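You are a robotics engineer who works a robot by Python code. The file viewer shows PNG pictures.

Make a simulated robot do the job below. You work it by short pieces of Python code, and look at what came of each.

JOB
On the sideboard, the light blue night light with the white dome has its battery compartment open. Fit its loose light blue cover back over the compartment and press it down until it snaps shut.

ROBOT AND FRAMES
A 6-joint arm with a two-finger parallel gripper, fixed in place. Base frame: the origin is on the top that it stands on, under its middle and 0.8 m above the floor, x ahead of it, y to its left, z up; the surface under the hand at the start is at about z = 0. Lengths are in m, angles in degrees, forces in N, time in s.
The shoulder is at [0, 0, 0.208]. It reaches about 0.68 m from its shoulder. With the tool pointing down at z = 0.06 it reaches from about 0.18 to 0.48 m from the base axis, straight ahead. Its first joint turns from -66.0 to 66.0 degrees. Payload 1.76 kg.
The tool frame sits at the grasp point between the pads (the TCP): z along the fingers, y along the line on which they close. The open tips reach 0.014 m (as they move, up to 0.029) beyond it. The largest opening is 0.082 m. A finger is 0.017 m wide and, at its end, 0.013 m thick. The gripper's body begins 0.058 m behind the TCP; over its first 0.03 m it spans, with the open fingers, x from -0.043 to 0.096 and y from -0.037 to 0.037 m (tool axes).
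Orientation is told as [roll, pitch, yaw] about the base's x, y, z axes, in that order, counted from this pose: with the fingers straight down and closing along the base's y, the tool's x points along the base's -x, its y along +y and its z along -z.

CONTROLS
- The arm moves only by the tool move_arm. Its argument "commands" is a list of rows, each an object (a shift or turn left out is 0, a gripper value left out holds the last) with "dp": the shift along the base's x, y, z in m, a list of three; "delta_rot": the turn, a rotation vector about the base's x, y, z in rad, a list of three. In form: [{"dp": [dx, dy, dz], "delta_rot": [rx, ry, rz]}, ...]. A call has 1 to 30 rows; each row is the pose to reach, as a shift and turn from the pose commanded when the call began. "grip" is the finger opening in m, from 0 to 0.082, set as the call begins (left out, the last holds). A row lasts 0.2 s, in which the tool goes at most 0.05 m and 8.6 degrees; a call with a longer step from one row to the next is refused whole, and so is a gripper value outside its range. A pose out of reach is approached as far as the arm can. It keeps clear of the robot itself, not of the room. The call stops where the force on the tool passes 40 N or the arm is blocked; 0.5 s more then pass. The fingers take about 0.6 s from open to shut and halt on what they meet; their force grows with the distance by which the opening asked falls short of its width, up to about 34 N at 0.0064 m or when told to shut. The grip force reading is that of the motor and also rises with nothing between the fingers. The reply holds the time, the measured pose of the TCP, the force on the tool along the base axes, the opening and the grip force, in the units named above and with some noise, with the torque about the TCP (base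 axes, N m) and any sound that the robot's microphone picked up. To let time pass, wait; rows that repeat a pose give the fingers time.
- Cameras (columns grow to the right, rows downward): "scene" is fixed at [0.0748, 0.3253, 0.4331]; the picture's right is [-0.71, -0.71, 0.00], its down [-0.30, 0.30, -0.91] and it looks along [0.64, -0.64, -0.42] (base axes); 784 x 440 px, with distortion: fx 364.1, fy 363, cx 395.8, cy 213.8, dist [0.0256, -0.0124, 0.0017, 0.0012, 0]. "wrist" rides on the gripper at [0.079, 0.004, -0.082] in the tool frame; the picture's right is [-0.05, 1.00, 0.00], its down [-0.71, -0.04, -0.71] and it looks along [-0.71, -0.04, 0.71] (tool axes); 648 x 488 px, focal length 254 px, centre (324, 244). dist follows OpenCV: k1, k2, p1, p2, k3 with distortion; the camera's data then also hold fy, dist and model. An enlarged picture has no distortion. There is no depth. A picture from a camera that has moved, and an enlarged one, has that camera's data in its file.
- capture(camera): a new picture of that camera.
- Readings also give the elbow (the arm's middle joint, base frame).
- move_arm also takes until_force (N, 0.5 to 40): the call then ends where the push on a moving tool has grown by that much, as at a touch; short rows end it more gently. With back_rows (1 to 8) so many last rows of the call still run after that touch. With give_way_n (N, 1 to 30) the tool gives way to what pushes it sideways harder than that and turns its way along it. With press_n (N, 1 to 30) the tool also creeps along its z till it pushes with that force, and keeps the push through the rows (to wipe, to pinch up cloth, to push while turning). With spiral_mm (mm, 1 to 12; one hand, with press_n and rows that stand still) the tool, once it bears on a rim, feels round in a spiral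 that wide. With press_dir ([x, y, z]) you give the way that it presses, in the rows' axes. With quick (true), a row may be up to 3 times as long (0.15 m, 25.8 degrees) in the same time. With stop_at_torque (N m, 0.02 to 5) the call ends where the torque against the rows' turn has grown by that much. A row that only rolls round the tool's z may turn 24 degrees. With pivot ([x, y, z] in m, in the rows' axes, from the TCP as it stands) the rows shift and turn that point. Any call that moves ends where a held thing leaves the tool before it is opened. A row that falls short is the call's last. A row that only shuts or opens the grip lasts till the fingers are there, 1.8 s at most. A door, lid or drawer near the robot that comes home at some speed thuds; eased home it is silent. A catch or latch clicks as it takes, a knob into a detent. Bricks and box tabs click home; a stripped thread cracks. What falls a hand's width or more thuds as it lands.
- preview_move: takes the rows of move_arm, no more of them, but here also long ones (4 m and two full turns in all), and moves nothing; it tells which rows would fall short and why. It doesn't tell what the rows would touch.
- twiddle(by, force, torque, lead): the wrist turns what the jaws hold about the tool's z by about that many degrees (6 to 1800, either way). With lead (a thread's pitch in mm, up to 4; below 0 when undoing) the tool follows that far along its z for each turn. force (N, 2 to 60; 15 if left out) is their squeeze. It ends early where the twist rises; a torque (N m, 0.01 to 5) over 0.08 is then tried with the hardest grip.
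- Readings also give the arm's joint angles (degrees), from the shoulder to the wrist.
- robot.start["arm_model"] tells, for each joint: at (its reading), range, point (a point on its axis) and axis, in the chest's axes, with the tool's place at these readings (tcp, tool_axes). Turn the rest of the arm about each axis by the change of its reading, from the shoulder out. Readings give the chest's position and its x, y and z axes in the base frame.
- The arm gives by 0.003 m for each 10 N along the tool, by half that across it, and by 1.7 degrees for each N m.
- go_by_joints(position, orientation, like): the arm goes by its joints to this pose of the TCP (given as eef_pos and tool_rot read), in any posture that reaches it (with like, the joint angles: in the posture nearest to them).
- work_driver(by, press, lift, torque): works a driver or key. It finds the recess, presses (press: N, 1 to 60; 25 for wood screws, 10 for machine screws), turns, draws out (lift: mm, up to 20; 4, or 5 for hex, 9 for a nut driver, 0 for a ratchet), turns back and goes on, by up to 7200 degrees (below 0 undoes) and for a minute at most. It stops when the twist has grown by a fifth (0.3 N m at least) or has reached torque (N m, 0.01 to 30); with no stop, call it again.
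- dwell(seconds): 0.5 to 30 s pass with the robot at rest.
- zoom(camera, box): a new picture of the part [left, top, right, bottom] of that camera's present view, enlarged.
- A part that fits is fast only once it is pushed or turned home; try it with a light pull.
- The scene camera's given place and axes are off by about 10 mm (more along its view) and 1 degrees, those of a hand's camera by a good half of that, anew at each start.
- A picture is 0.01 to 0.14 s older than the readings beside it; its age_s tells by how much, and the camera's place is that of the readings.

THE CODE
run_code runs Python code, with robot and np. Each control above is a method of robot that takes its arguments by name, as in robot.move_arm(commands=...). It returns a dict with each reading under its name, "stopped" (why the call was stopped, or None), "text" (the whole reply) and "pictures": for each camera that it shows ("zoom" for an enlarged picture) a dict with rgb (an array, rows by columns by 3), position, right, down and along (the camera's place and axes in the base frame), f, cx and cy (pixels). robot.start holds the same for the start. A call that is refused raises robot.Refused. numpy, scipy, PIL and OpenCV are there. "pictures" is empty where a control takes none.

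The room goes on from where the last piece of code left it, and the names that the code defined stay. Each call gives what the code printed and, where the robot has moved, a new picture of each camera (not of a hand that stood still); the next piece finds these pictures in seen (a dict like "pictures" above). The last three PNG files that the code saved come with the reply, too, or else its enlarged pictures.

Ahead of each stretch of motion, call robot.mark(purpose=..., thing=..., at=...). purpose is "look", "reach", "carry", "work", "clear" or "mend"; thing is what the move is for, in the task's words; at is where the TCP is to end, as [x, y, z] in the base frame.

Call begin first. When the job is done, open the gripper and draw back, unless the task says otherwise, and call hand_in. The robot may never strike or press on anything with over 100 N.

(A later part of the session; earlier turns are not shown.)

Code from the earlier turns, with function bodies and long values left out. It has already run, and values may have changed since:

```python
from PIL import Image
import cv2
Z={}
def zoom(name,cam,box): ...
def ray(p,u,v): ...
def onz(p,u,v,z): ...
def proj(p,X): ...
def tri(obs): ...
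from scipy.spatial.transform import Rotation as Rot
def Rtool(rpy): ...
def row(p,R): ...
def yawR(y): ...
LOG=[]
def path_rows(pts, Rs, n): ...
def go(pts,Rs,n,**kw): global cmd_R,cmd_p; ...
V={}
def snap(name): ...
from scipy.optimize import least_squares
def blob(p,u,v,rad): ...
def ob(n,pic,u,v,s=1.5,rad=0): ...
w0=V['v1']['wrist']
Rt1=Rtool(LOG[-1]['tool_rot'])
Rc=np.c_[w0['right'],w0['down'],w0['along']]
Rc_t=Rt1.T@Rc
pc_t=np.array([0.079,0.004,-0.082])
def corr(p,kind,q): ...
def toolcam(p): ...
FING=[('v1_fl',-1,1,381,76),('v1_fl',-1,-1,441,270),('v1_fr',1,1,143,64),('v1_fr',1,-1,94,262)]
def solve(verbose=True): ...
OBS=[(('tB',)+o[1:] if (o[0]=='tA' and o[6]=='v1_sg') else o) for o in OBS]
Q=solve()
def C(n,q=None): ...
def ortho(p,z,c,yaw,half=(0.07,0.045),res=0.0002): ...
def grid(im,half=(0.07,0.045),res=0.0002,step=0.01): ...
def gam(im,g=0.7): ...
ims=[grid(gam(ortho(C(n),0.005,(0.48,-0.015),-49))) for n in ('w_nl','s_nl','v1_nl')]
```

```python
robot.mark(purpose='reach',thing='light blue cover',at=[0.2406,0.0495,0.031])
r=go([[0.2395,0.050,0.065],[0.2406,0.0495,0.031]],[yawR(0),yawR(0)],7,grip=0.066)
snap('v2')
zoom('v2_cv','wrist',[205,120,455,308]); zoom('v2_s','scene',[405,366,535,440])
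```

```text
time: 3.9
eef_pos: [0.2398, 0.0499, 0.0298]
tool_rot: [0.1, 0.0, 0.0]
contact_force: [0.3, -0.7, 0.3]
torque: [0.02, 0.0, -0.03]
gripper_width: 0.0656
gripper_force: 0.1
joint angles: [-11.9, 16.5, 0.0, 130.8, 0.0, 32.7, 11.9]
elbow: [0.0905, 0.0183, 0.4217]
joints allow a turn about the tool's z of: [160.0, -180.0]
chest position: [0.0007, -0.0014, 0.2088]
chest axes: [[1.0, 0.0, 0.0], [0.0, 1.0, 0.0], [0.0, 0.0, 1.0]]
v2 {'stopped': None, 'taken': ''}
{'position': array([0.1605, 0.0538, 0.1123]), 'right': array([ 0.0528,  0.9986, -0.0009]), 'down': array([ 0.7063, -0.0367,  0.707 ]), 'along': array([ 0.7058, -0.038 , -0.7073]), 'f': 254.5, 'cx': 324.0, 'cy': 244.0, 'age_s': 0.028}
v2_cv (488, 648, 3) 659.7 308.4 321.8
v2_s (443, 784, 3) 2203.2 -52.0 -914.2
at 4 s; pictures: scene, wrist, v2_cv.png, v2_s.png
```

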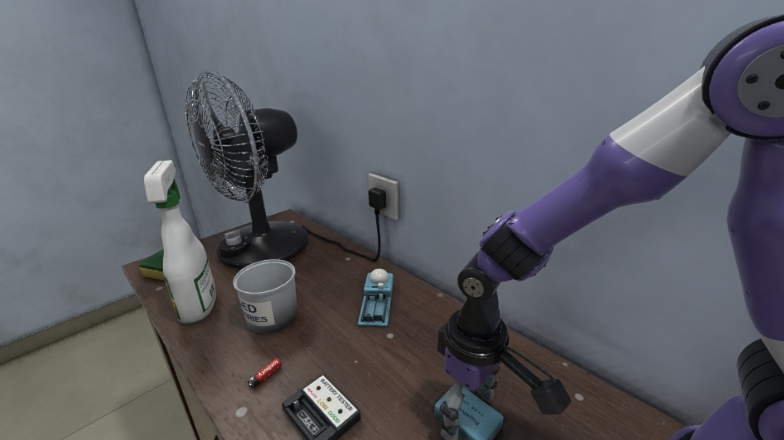

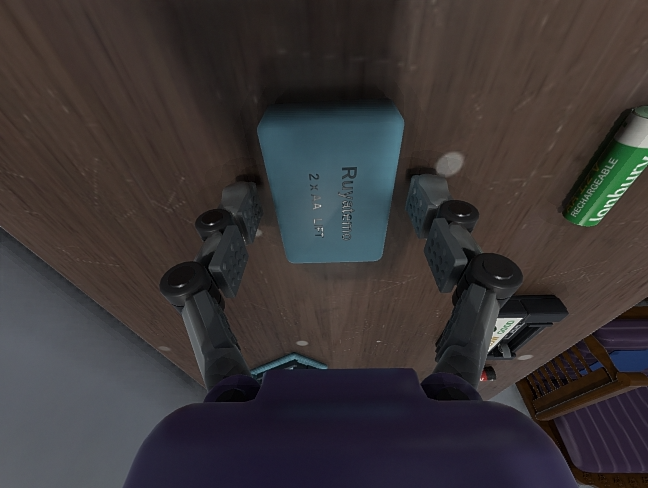

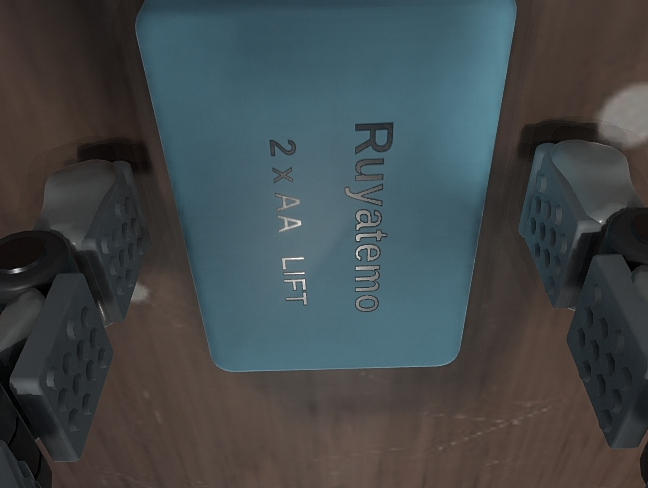

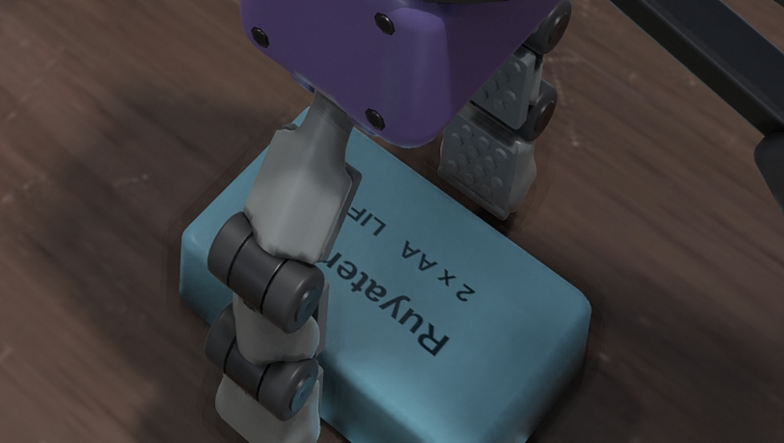

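```python
print(tri([(C('v2_s'),502,219),(C('v2_cv'),129,163)]))
print(tri([(C('v2_s'),441,176),(C('v2_cv'),148,228)]))
print('o',onz(C('v2_cv'),367,304,0.0188))
Image.fromarray(grid(gam(ortho(C(V['v2']['wrist']),0.019,(0.237,0.050),0)))).save('o1.png')
```

```text
(array([0.232 , 0.0157, 0.0084]), [np.float64(0.0008495539038102634), np.float64(0.0008495539038102445)])
(array([0.2484, 0.0143, 0.0054]), [np.float64(0.001383145885078173), np.float64(0.001383145885078176)])
o [0.2557 0.0558 0.0188]
at 4 s; pictures: o1.png
```

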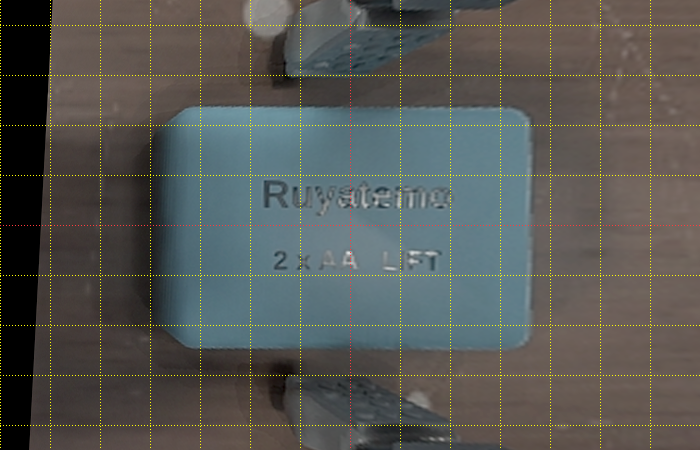

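```python
r=robot.move_arm(commands=[{'dp':[0,0,0]}],grip=0.044); print(r['text']); LOG.append(r)
snap('v3')
zoom('v3_cv','wrist',[205,90,455,278]); zoom('v3_s','scene',[405,366,535,440])
```

```text
time: 5.0
eef_pos: [0.2398, 0.05, 0.0302]
tool_rot: [0.0, 0.0, 0.0]
contact_force: [-0.2, -0.5, -0.3]
mean force: [-0.07, -0.16, 0.27]
torque: [-0.01, 0.04, 0.02]
gripper_width: 0.0503
gripper_force: 26.8
joint angles: [-12.0, 16.4, 0.0, 130.8, 0.1, 32.8, 11.9]
elbow: [0.0905, 0.0183, 0.4217]
joints allow a turn about the tool's z of: [160.0, -180.0]
chest position: [0.0007, -0.0014, 0.2088]
chest axes: [[1.0, 0.0, 0.0], [0.0, 1.0, 0.0], [0.0, 0.0, 1.0]]
v3 {'stopped': None, 'taken': ''}
{'position': array([0.1604, 0.0538, 0.1127]), 'right': array([ 0.0528,  0.9986, -0.0012]), 'down': array([ 0.7059, -0.0365,  0.7074]), 'along': array([ 0.7062, -0.0383, -0.7068]), 'f': 254.5, 'cx': 324.0, 'cy': 244.0, 'age_s': 0.026}
v3_cv (488, 648, 3) 659.7 308.4 399.5
v3_s (443, 784, 3) 2203.2 -52.0 -914.2
at 5 s; pictures: scene, wrist, v3_cv.png, v3_s.png
```

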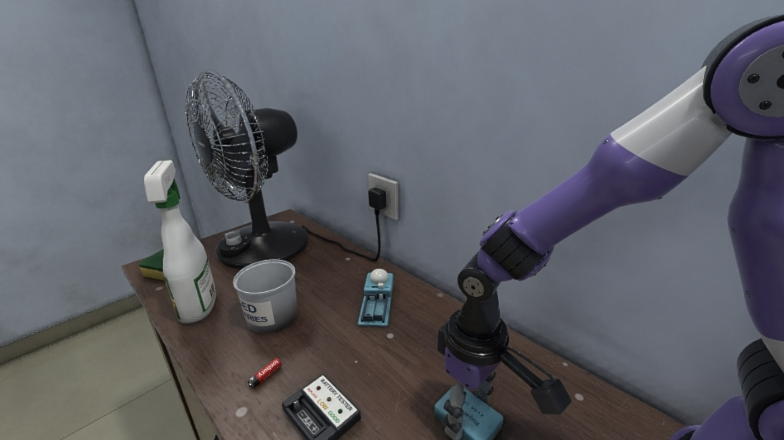

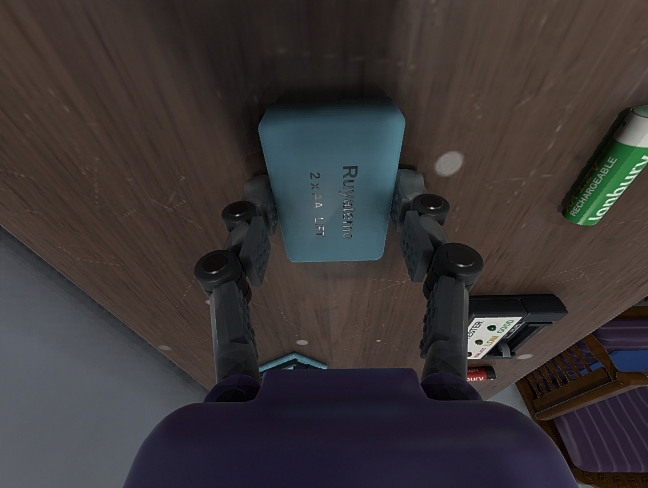

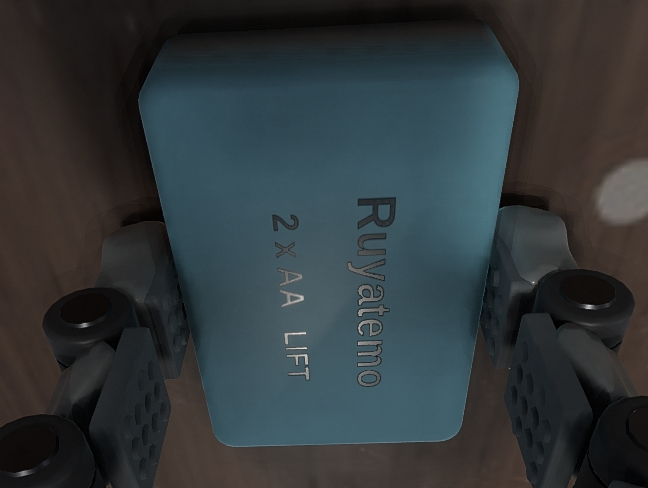

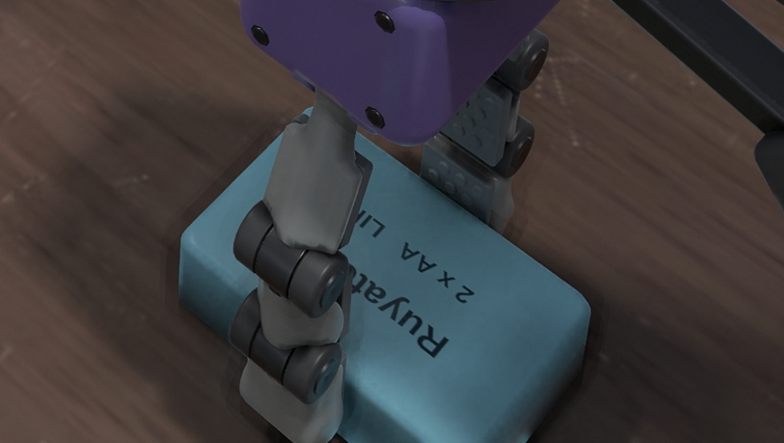

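```python
T=np.array([0.4785,-0.0074])
pv=robot.preview_move(commands=[row([0.25,0.048,0.08],yawR(-3)),row([*T,0.09],yawR(-49)),row([*T,0.07],yawR(-49)),row([*T,0.03],yawR(-49)),row([T[0]+0.005,T[1],0.025],yawR(-49)),row([T[0]+0.005,T[1],0.06],yawR(-49))])['text']; print(pv)
if 'every row' in pv:
    robot.mark(purpose='carry',thing='light blue cover',at=[T[0],T[1],0.036])
    r=go([[0.243,0.049,0.062],[0.29,0.038,0.092],[0.42,0.007,0.092],[*T,0.072]],[yawR(0),yawR(-12),yawR(-41),yawR(-49)],14)
    snap('v4')
    zoom('v4_w','wrist',[205,60,455,248]); zoom('v4_s','scene',[305,245,455,330])
```

```text
every row is in reach
time: 8.2
eef_pos: [0.4791, -0.0061, 0.0739]
tool_rot: [0.0, 0.0, -48.9]
contact_force: [-0.1, -0.4, 0.3]
torque: [0.03, -0.03, 0.01]
gripper_width: 0.0503
gripper_force: 26.0
joint angles: [1.0, 73.8, 0.0, 17.5, -1.7, 88.7, 49.6]
elbow: [0.226, -0.0048, 0.2466]
joints allow a turn about the tool's z of: [140.0, -230.0]
chest position: [0.0007, -0.0014, 0.2088]
chest axes: [[1.0, 0.0, 0.0], [0.0, 1.0, 0.0], [0.0, 0.0, 1.0]]
v4 {'stopped': None, 'taken': ''}
{'position': array([0.4297, 0.0553, 0.1543]), 'right': array([ 0.7877,  0.6161, -0.0006]), 'down': array([ 0.4361, -0.5569,  0.7069]), 'along': array([ 0.4351, -0.5571, -0.7073]), 'f': 254.5, 'cx': 324.0, 'cy': 244.0, 'age_s': 0.038}
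v4_w (488, 648, 3) 659.7 308.4 477.3
v4_s (443, 784, 3) 1901.0 474.4 -162.9
at 8 s; pictures: scene, wrist, v4_w.png, v4_s.png
```

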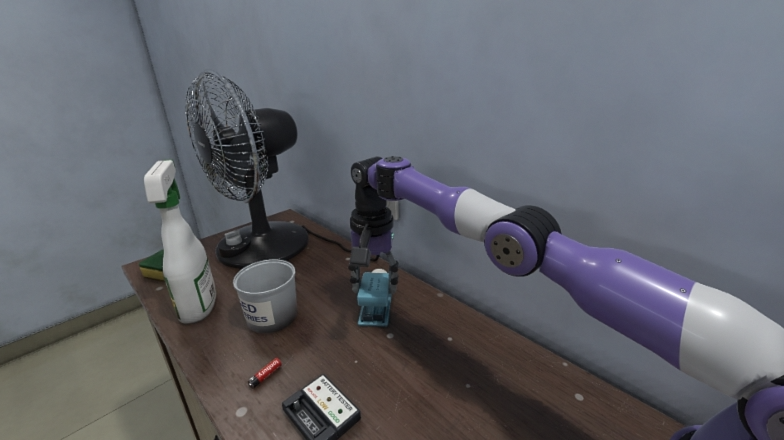

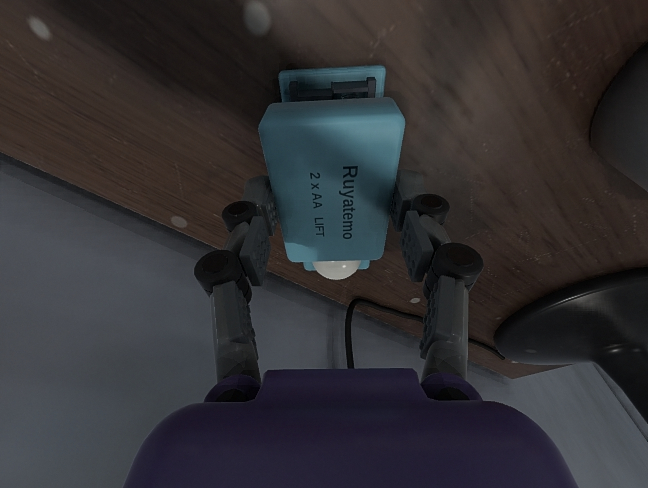

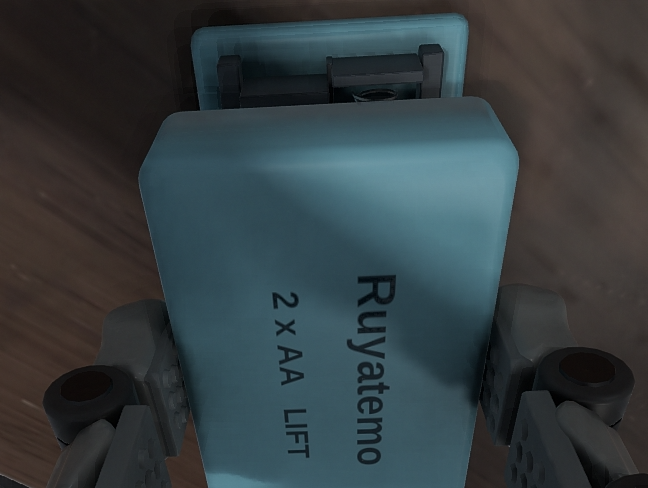

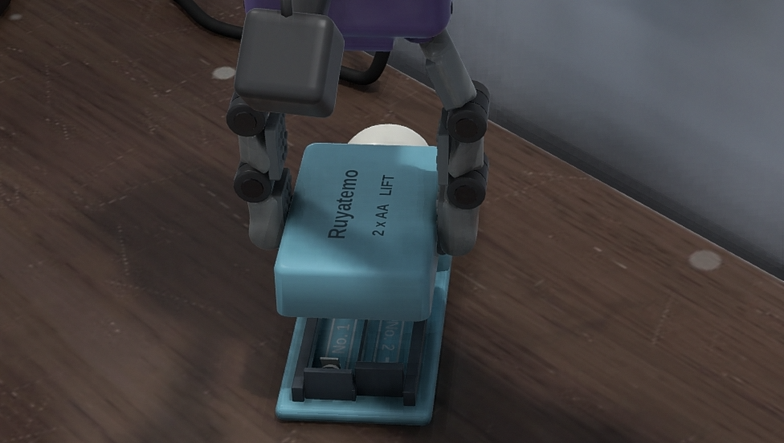

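```python
zoom('v4_n','wrist',[262,40,402,145]); zoom('v4_s2','scene',[315,258,445,332]); zoom('v4_f','wrist',[270,215,400,313])
for n in ('v4_n','v4_s2','v4_f'):
    im=cv2.resize(gam(Z[n]['rgb'],0.65),None,fx=2,fy=2,interpolation=cv2.INTER_CUBIC); Image.fromarray(im).save(n+'.png')
```

```text
v4_n (488, 648, 3) 1178.0 287.0 945.2
v4_s2 (443, 784, 3) 2186.1 487.0 -265.7
v4_f (488, 648, 3) 1267.3 269.2 144.4
at 8 s; pictures: v4_n.png, v4_s2.png, v4_f.png
```

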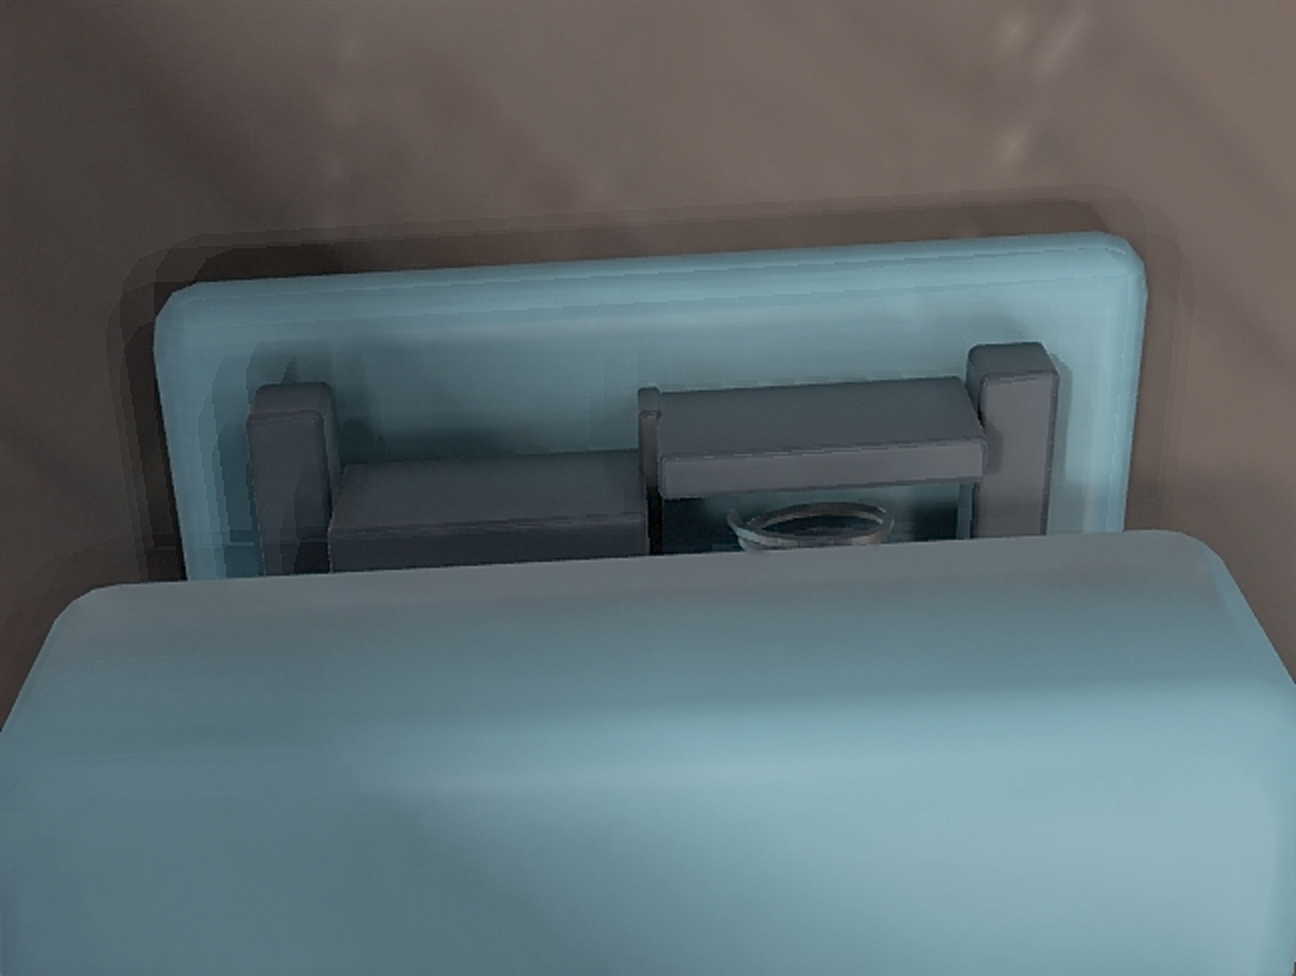

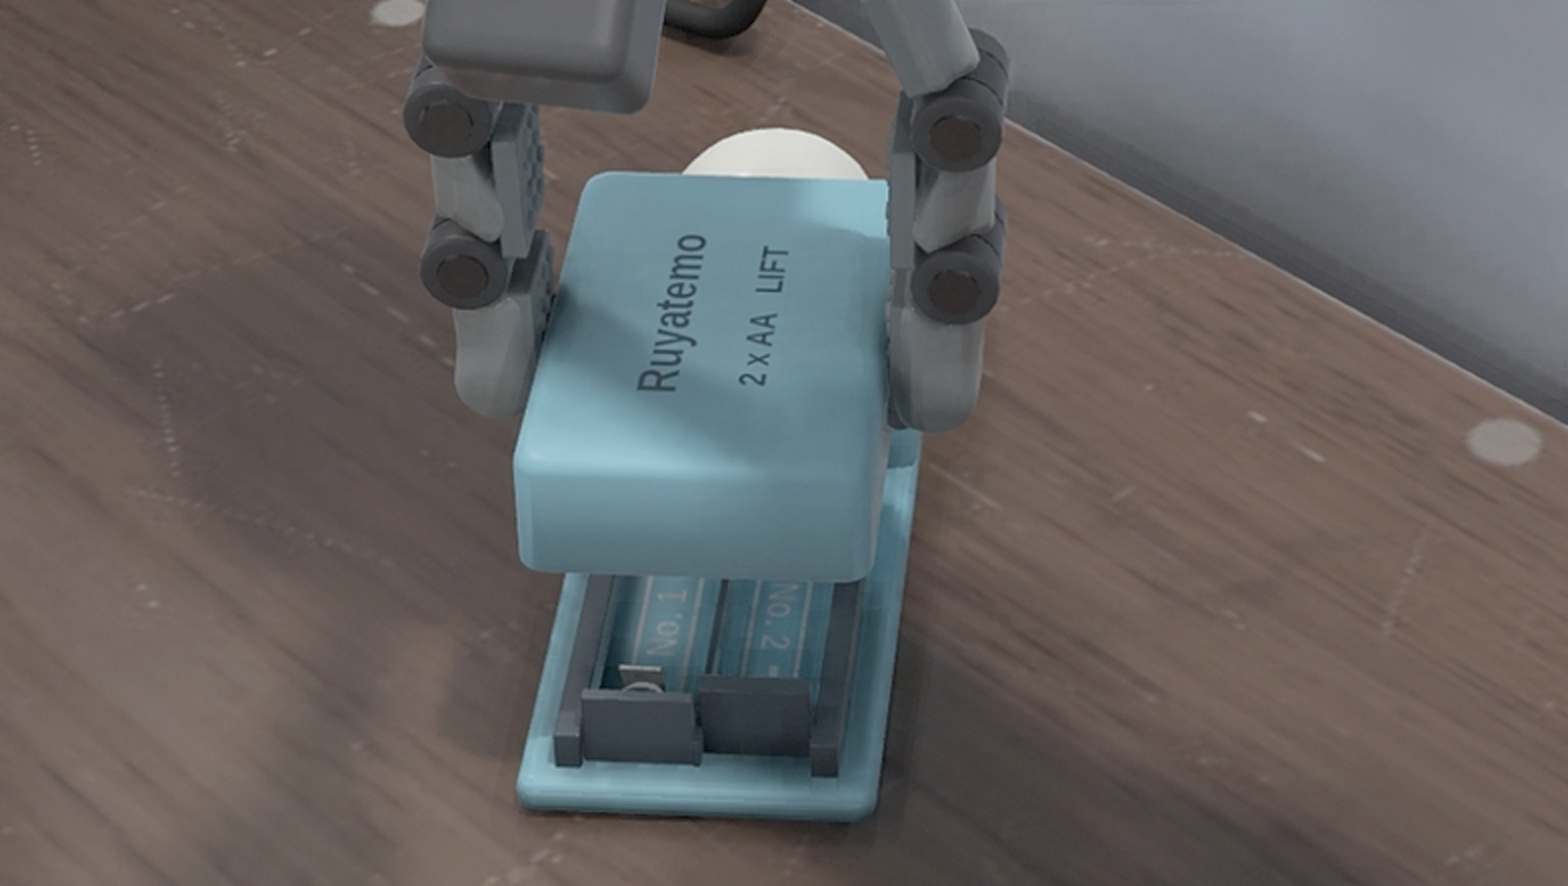

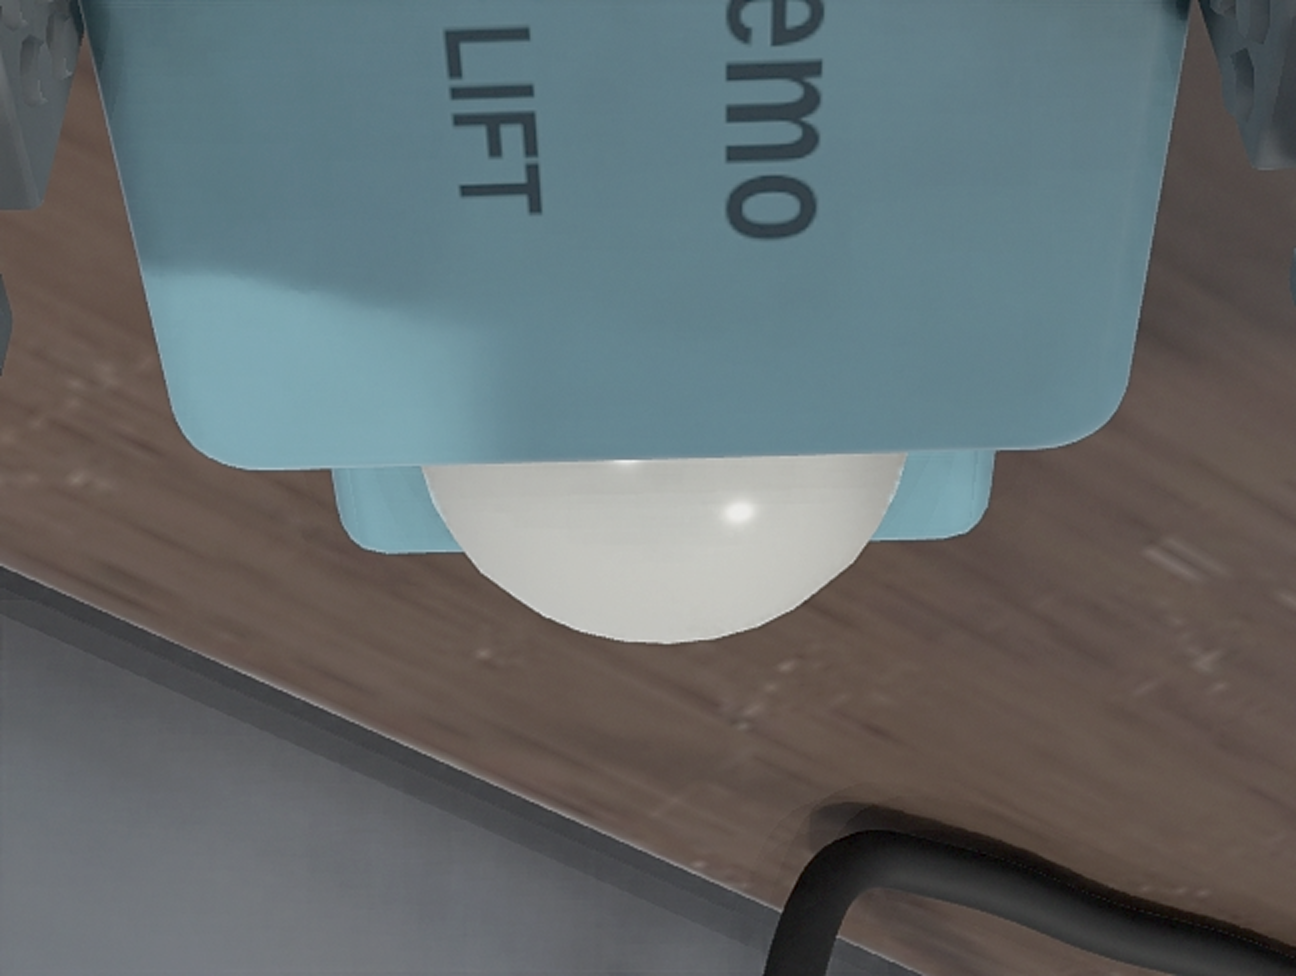

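```python
for n in ('s_nl','w_nl','v1_nl'):
    im=cv2.resize(gam(Z[n]['rgb'],0.65),None,fx=2,fy=2,interpolation=cv2.INTER_CUBIC); Image.fromarray(im).save(n+'2.png')
```

```text
at 8 s; pictures: s_nl2.png, w_nl2.png, v1_nl2.png
```

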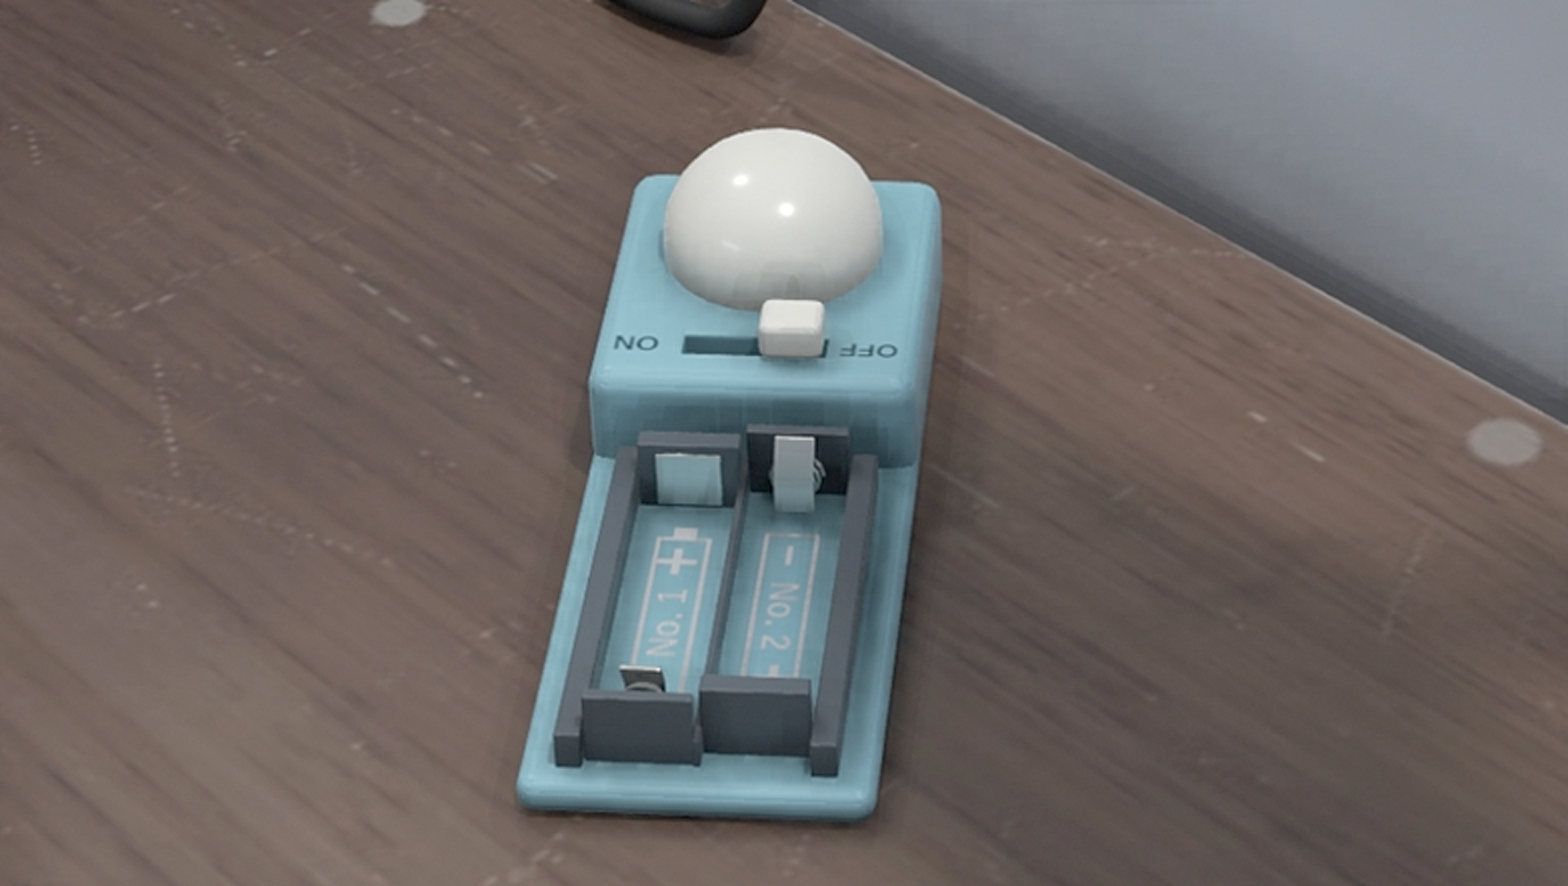

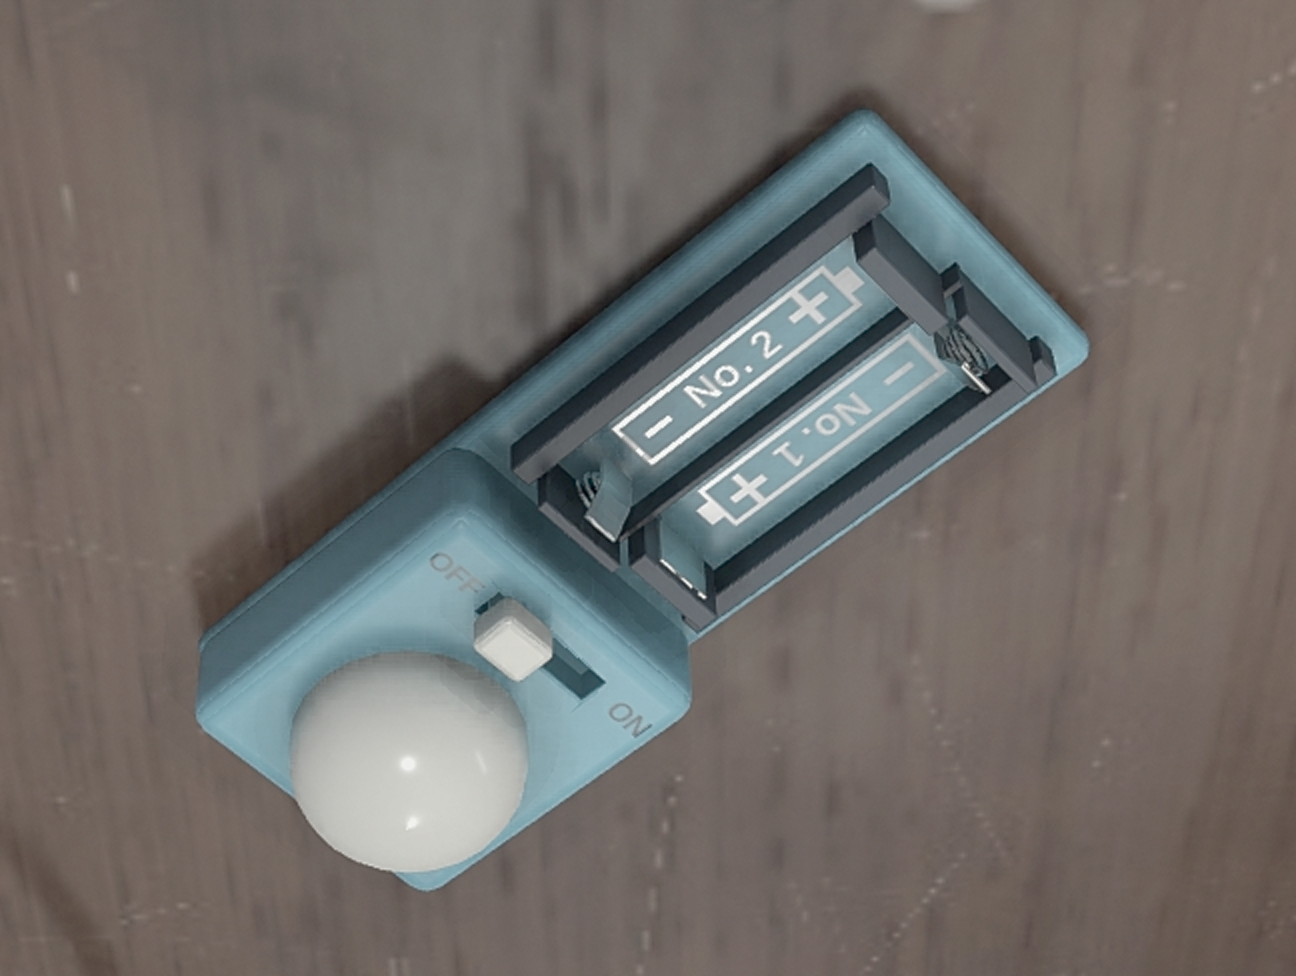

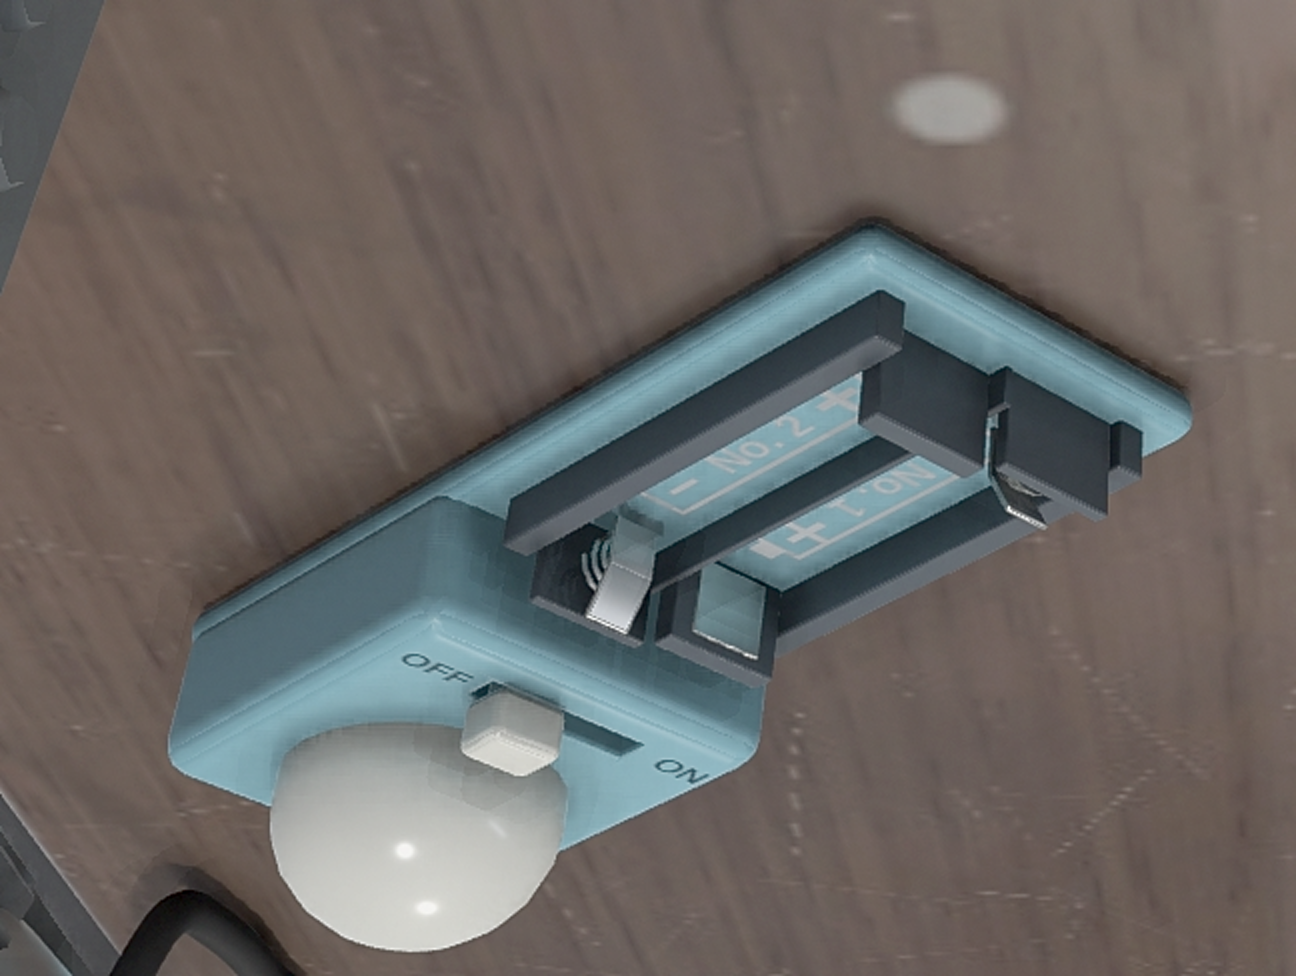

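```python
def h2(u,v): return ((u+.5)/2-.5,(v+.5)/2-.5)
# holder corners: (pic, a sign, b sign, inner, top, u, v)
HC=[('s_nl',-1,1,0,0,555,764),('s_nl',-1,1,0,1,554,736),('s_nl',-1,1,1,1,579,737),('s_nl',-1,-1,0,0,837,774),('s_nl',-1,-1,0,1,838,746),('s_nl',-1,-1,1,1,811,745),('s_nl',1,1,0,1,617,448),('s_nl',1,-1,0,1,878,456),
('w_nl',-1,-1,0,0,872,163),('w_nl',-1,-1,1,1,889,205),('w_nl',-1,-1,1,0,890,181),('w_nl',1,-1,0,0,512,445),('w_nl',1,-1,0,1,510,470),('w_nl',-1,1,0,0,1055,353),('w_nl',-1,1,0,1,1055,376),
('v1_nl',-1,-1,0,0,881,290),('v1_nl',-1,-1,0,1,878,334),('v1_nl',-1,-1,1,1,903,346),('v1_nl',-1,-1,1,0,905,302),('v1_nl',1,-1,0,0,511,498),('v1_nl',1,-1,0,1,504,543),('v1_nl',-1,1,0,0,1142,431),('v1_nl',-1,1,0,1,1141,474),
('v4_n',-1,-1,0,0,258,385),('v4_n',-1,-1,0,1,247,415),('v4_n',-1,-1,1,1,322,411),('v4_n',-1,1,0,0,1043,342),('v4_n',-1,1,0,1,1059,373),('v4_n',-1,1,1,1,982,377)]
Z['v4_full']=V['v4']['wrist']; Z['v3_full']=V['v3']['wrist']; Z['v1_full']=V['v1']['wrist']
ob('tA','v4_full',257,18,.8,24); ob('tB','v4_full',39,28,.6,18); ob('tC','v4_full',178,222,.4,12); ob('tG','v4_full',415,300,.4,8)
ob('tA','v3_full',302,343,.4,9); ob('tI','v3_full',450,163,.7,20); ob('tI','v1_full',397,124,.5,14); ob('tE','v3_full',525,357,.5,10); ob('tC','v3_full',165,348,.5,8)
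ob('tH','s_wide',708,283,.7,10); ob('tH','v1_full',40,70,.7,13)
# text marks on the cover, by template matching in rectified pictures
hf=(0.04,0.028); rs=0.0001
def g8(im): 
    g=im.astype(np.float32).mean(2); return g/cv2.GaussianBlur(g,(0,0),15).clip(1)
tmpl=g8(ortho(C('s_cv'),0.0188,(0.2406,0.0495),0,hf,rs))
marks={'R':(-0.0155,0.0065),'o':(0.015,0.0062),'2':(-0.014,-0.0065),'T':(0.013,-0.0065)}
def findmarks(pic,z,c,yaw,keys=marks):
    p=C(pic); im=g8(ortho(p,z,c,yaw,hf,rs)); out={}
    for k in keys:
        a,b=marks[k]; x=int(round((a+hf[0])/rs)); y=int(round((hf[1]-b)/rs)); t=tmpl[y-42:y+43,x-42:x+43]
        m=cv2.matchTemplate(im[y-92:y+93,x-92:x+93],t,cv2.TM_CCOEFF_NORMED); j,i=np.unravel_index(m.argmax(),m.shape)
        a2=a+(i-50)*rs; b2=b-(j-50)*rs; cy,sy=np.cos(np.radians(yaw)),np.sin(np.radians(yaw))
        out[k]=proj(p,[c[0]+a2*cy-b2*sy,c[1]+a2*sy+b2*cy,z])[0]; print(pic,k,round(float(m.max()),2),i-50,50-j)
    return out
CM=[]
for pic,st,z,c,yw,keys in [('s_cv',0,.0188,(.2406,.0495),0,marks),('w_cv',0,.0188,(.2406,.0495),0,['o','T']),('v1_cv',0,.0188,(.2406,.0495),0,['R','2']),('v4_w',4,.0615,(.4785,-.0065),-49,marks),('v4_s2',4,.0615,(.4785,-.0065),-49,marks),('v3_s',3,.0188,(.2406,.0495),0,['R','2'])]:
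    for k,uv in findmarks(pic,z,c,yw,keys).items(): CM.append((pic,st,k,uv))
a=Z['v3_cv']['rgb'][78:]; b=Z['v4_w']['rgb'][156:]
Image.fromarray(np.dstack([cv2.Canny(gam(a[:332]),30,80),cv2.Canny(gam(b[:332]),30,80),np.zeros((332,648),np.uint8)])).save('o1.png')
```

```text
s_cv R 1.0 0 0
s_cv o 1.0 0 0
s_cv 2 1.0 0 0
s_cv T 1.0 0 0
w_cv o 0.97 0 1
w_cv T 0.97 0 0
v1_cv R 0.98 -1 0
v1_cv 2 0.98 -1 0
v4_w R 0.98 -15 -1
v4_w o 0.97 -20 0
v4_w 2 0.97 -15 1
v4_w T 0.98 -20 2
v4_s2 R 0.98 2 -14
v4_s2 o 0.97 3 -13
v4_s2 2 0.98 2 -14
v4_s2 T 0.96 2 -13
v3_s R 1.0 -1 4
v3_s 2 1.0 -1 4
at 8 s; pictures: o1.png
```

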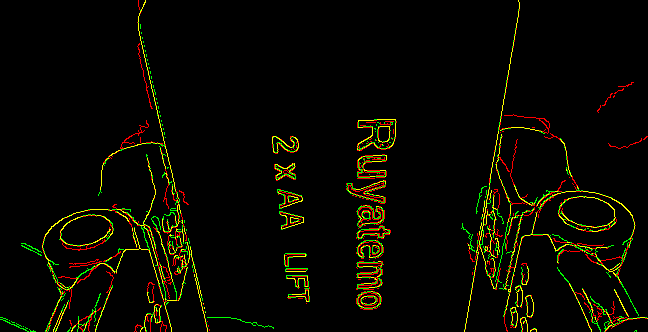

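```python
CM=[c for c in CM if c[0]!='v3_cv']
CM+=[('v3_cv',3,k,uv+np.array([0,Z['v3_cv']['cy']-Z['v4_w']['cy']])) for pic,st,k,uv in CM if pic=='v4_w']
def kind(p): return 's' if abs(p['position'][1]-0.3253)<1e-3 and abs(p['position'][2]-0.4331)<1e-3 else 'w'
def vkey(p): return tuple(np.round(p['position'],4))
def solve2(verbose=True):
    names=sorted({o[0] for o in OBS}); X0=[tri([(o[1],o[3],o[4]) for o in OBS if o[0]==n])[0] for n in names]
    pics=[o[1] for o in OBS]+[Z[h[0]] for h in HC]+[Z[c[0]] for c in CM]
    views=sorted({vkey(p) for p in pics if kind(p)=='w'}); sts=sorted({c[1] for c in CM}); mk=list(marks)
    def unpack(x):
        i=0;d={}
        for k,n in (('q',12),('f',3),('h',8),('cz',1),('mk',8),('st',6*len(sts)),('v',6*len(views)),('X',3*len(names))):
            d[k]=x[i:i+n]; i+=n
        return d
    def cam(p,d):
        c=corr(p,kind(p),d['q'])
        if kind(p)=='w':
            e=d['v'].reshape(-1,6)[views.index(vkey(p))]; R=Rot.from_rotvec(e[3:]).as_matrix()
            c.update(position=c['position']+e[:3],right=R@c['right'],down=R@c['down'],along=R@c['along'])
        return c
    def res(x):
        d=unpack(x); X=d['X'].reshape(-1,3); out=[]; cache={}
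        def cm(p):
            if id(p) not in cache: cache[id(p)]=cam(p,d)
            return cache[id(p)]
        for n,p,k,u,v,s,_ in OBS: out+=list((proj(cm(p),X[names.index(n)])[0]-(u,v))/s)
        hx,hy,hp,hl,hw,ht,z0,z1=d['h']; ea=np.array([np.cos(hp),np.sin(hp),0]); eb=np.array([-ea[1],ea[0],0])
        for pic,sa,sb,inn,top,u,v in HC:
            P=np.array([hx,hy,z1 if top else z0])+sa*hl*ea+sb*(hw-inn*ht)*eb
            out+=list((proj(cm(Z[pic]),P)[0]-h2(u,v))/(1.5 if pic=='v4_n' else 1.0))
        ST=d['st'].reshape(-1,6); MK=d['mk'].reshape(-1,2)
        for pic,st,k,uv in CM:
            s=ST[sts.index(st)]; P=s[:3]+Rot.from_euler('xyz',s[3:]).apply([*MK[mk.index(k)],d['cz'][0]])
            out+=list((proj(cm(Z[pic]),P)[0]-uv)/0.6)
        f=d['f']
        for pic,sy,sx,u,v in FING: out+=list((proj(corr(toolcam(Z[pic]),'w',d['q']),[sx*f[0],sy*f[1],f[2]])[0]-(u,v))/4)
        out+=[(f[0]-0.0085)/0.001,(f[1]-0.0367)/0.001,(f[2]-0.017)/0.003]
        out+=[X[i,2]/0.0002 for i,n in enumerate(names) if n[0]=='t']
        out+=list((d['mk']-np.ravel(list(marks.values())))/0.0003)
        for s,n in zip(ST,sts):
            if n in (0,3): out+=[s[2]/0.0001,s[3]/0.002,s[4]/0.002]
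            else: out+=[s[3]/0.005,s[4]/0.005]
        q=d['q']; out+=list(q[:3]/[0.004,0.004,0.01])+list(q[3:6]/0.008)+list(q[6:9]/[0.008,0.008,0.015])+list(q[9:]/0.012)
        out+=list((d['v'].reshape(-1,6)/[.0006,.0006,.0006,.0012,.0012,.0012]).ravel())
        return np.array(out)
    st0=[[.2406,.0495,0,0,0,0] if s in(0,3) else [.4785,-.0065,.043 if s==4 else .02,0,0,np.radians(-49)] for s in sts]
    x0=np.r_[Q,0.0085,0.0367,0.017,[.4785,-.0074,np.radians(-49),.034,.02,.004,.006,.012],.0188,np.ravel(list(marks.values())),np.ravel(st0),np.zeros(6*len(views)),np.ravel(X0)]
    s=least_squares(res,x0,x_scale=0.001,loss='soft_l1',f_scale=2); d=unpack(s.x)
    cov=np.linalg.inv(s.jac.T@s.jac); sd=unpack(np.sqrt(np.diag(cov)))
    if verbose:
        print('cost',s.cost,len(s.fun),len(s.x))
        for k in ('q','f','h','cz','mk'): print(k,d[k],'\n  sd',sd[k])
        print('holder yaw',np.degrees(d['h'][2]))
        for n,a,b in zip(sts,d['st'].reshape(-1,6),sd['st'].reshape(-1,6)): print('cover',n,a[:3],np.degrees(a[3:]),'sd',b[:3],np.degrees(b[3:]))
        for n,a in zip(views,d['v'].reshape(-1,6)): print('view',np.array(n),a)
        lab=[(o[0],o[6]) for o in OBS]+[h[:5] for h in HC]+[c[:3] for c in CM]
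        for j,l in enumerate(lab):
            if np.abs(s.fun[2*j:2*j+2]).max()>1.8: print('res',l,s.fun[2*j:2*j+2].round(1))
    return d,(lambda n: cam(Z[n] if isinstance(n,str) else n,d)),sts
D,CAM,STS=solve2()
```

```text
cost 51.75998071807415 278 125
q [-0.0033  0.0044  0.0143 -0.0083 -0.001  -0.0065 -0.0089 -0.0082 -0.0042
 -0.0039 -0.0047  0.012 ] 
  sd [0.0003 0.0008 0.0009 0.0016 0.0025 0.0022 0.0019 0.0015 0.0017 0.0021
 0.0032 0.002 ]
f [0.0086 0.037  0.0156] 
  sd [0.0002 0.0006 0.0014]
h [ 0.4786 -0.005  -0.8554  0.0327  0.0203  0.0037  0.0063  0.0119] 
  sd [0.0009 0.0007 0.0035 0.0001 0.0001 0.0001 0.0003 0.0003]
cz [0.0189] 
  sd [0.0004]
mk [-0.0155  0.0065  0.0151  0.0062 -0.014  -0.0065  0.013  -0.0065] 
  sd [0.0002 0.0002 0.0002 0.0002 0.0002 0.0002 0.0002 0.0002]
holder yaw -49.01171398513982
cover 0 [ 0.2407  0.0498 -0.    ] [ 0.0038 -0.0063  0.2526] sd [0.0011 0.0005 0.0001] [0.1135 0.1121 0.6062]
cover 3 [0.2405 0.0503 0.    ] [ 0.0047 -0.0044  0.3528] sd [0.0011 0.0005 0.0001] [0.1133 0.1119 0.5995]
cover 4 [ 0.4788 -0.007   0.0421] [  0.0266   0.0281 -48.6287] sd [0.0009 0.0008 0.0005] [0.2653 0.2291 0.5959]
view [0.1485 0.0586 0.1968] [-0.0008  0.0001 -0.0001  0.0001  0.0002 -0.0004]
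view [0.1604 0.0538 0.1127] [ 0.0009  0.0003  0.0001  0.0001 -0.0006  0.0008]
view [ 0.2162 -0.0307  0.3782] [-0.0001 -0.0003 -0.0004 -0.      0.0008 -0.0005]
view [0.4297 0.0553 0.1543] [ 0.0001 -0.0002  0.0005 -0.0006 -0.0001  0.0005]
res ('tA', 'v4_full') [-6.8  8.9]
at 8 s; pictures: none, as the robot has not moved
```

```python
OBS=[o for o in OBS if not(o[0]=='tA' and o[6]=='v4_full')]
D,CAM,STS=solve2()
H=D['h']; hy=np.degrees(H[2]); S4=D['st'].reshape(-1,6)[STS.index(4)]; S0=D['st'].reshape(-1,6)[0]
hf2=(0.05,0.032); r2=0.0001
def og(n,z,c,yw): return grid(gam(ortho(CAM(n),z,c,yw,hf2,r2),0.6),hf2,r2,0.005)
ztop=S4[2]+D['cz'][0]
Image.fromarray(np.vstack([og('v4_full',ztop-0.001,H[:2],hy),og('v4_s2',ztop-0.001,H[:2],hy)])).save('o1.png')
Image.fromarray(np.vstack([og('v4_w',S4[2],H[:2],hy),og('v4_s2',S4[2],H[:2],hy)])).save('o2.png')
Image.fromarray(np.vstack([og('w_nl',H[6],H[:2],hy),og('v1_nl',H[6],H[:2],hy)])).save('o3.png')
```

```text
cost 25.29889129916979 276 125
q [-0.0033  0.0044  0.0142 -0.0082 -0.001  -0.0063 -0.0088 -0.0084 -0.0044
 -0.0042 -0.0048  0.0119] 
  sd [0.0003 0.0008 0.0009 0.0016 0.0025 0.0022 0.0019 0.0015 0.0017 0.0021
 0.0032 0.002 ]
f [0.0086 0.0371 0.0157] 
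  sd [0.0002 0.0006 0.0014]
h [ 0.4786 -0.0049 -0.8556  0.0327  0.0203  0.0037  0.0063  0.0118] 
  sd [0.0009 0.0007 0.0035 0.0001 0.0001 0.0001 0.0003 0.0003]
cz [0.0189] 
  sd [0.0004]
mk [-0.0155  0.0065  0.0151  0.0062 -0.0141 -0.0065  0.013  -0.0065] 
  sd [0.0002 0.0002 0.0002 0.0002 0.0002 0.0002 0.0002 0.0002]
holder yaw -49.02489241633528
cover 0 [ 0.2406  0.0499 -0.    ] [ 0.0041 -0.006   0.2659] sd [0.0011 0.0005 0.0001] [0.1135 0.1121 0.606 ]
cover 3 [0.2405 0.0503 0.    ] [ 0.0044 -0.0074  0.333 ] sd [0.0011 0.0005 0.0001] [0.1133 0.112  0.5993]
cover 4 [ 0.4788 -0.007   0.0421] [  0.0259   0.0283 -48.6476] sd [0.0009 0.0008 0.0005] [0.2653 0.2291 0.5958]
view [0.1485 0.0586 0.1968] [-0.0008  0.0001 -0.0001  0.      0.0002 -0.0002]
view [0.1604 0.0538 0.1127] [ 0.0009  0.0003  0.0001  0.0001 -0.0006  0.0007]
view [ 0.2162 -0.0307  0.3782] [-0.0001 -0.0003 -0.0004 -0.      0.0007 -0.0004]
view [0.4297 0.0553 0.1543] [ 0.0001 -0.0002  0.0005 -0.0006 -0.0001  0.0003]
at 8 s; pictures: o1.png, o2.png, o3.png
```

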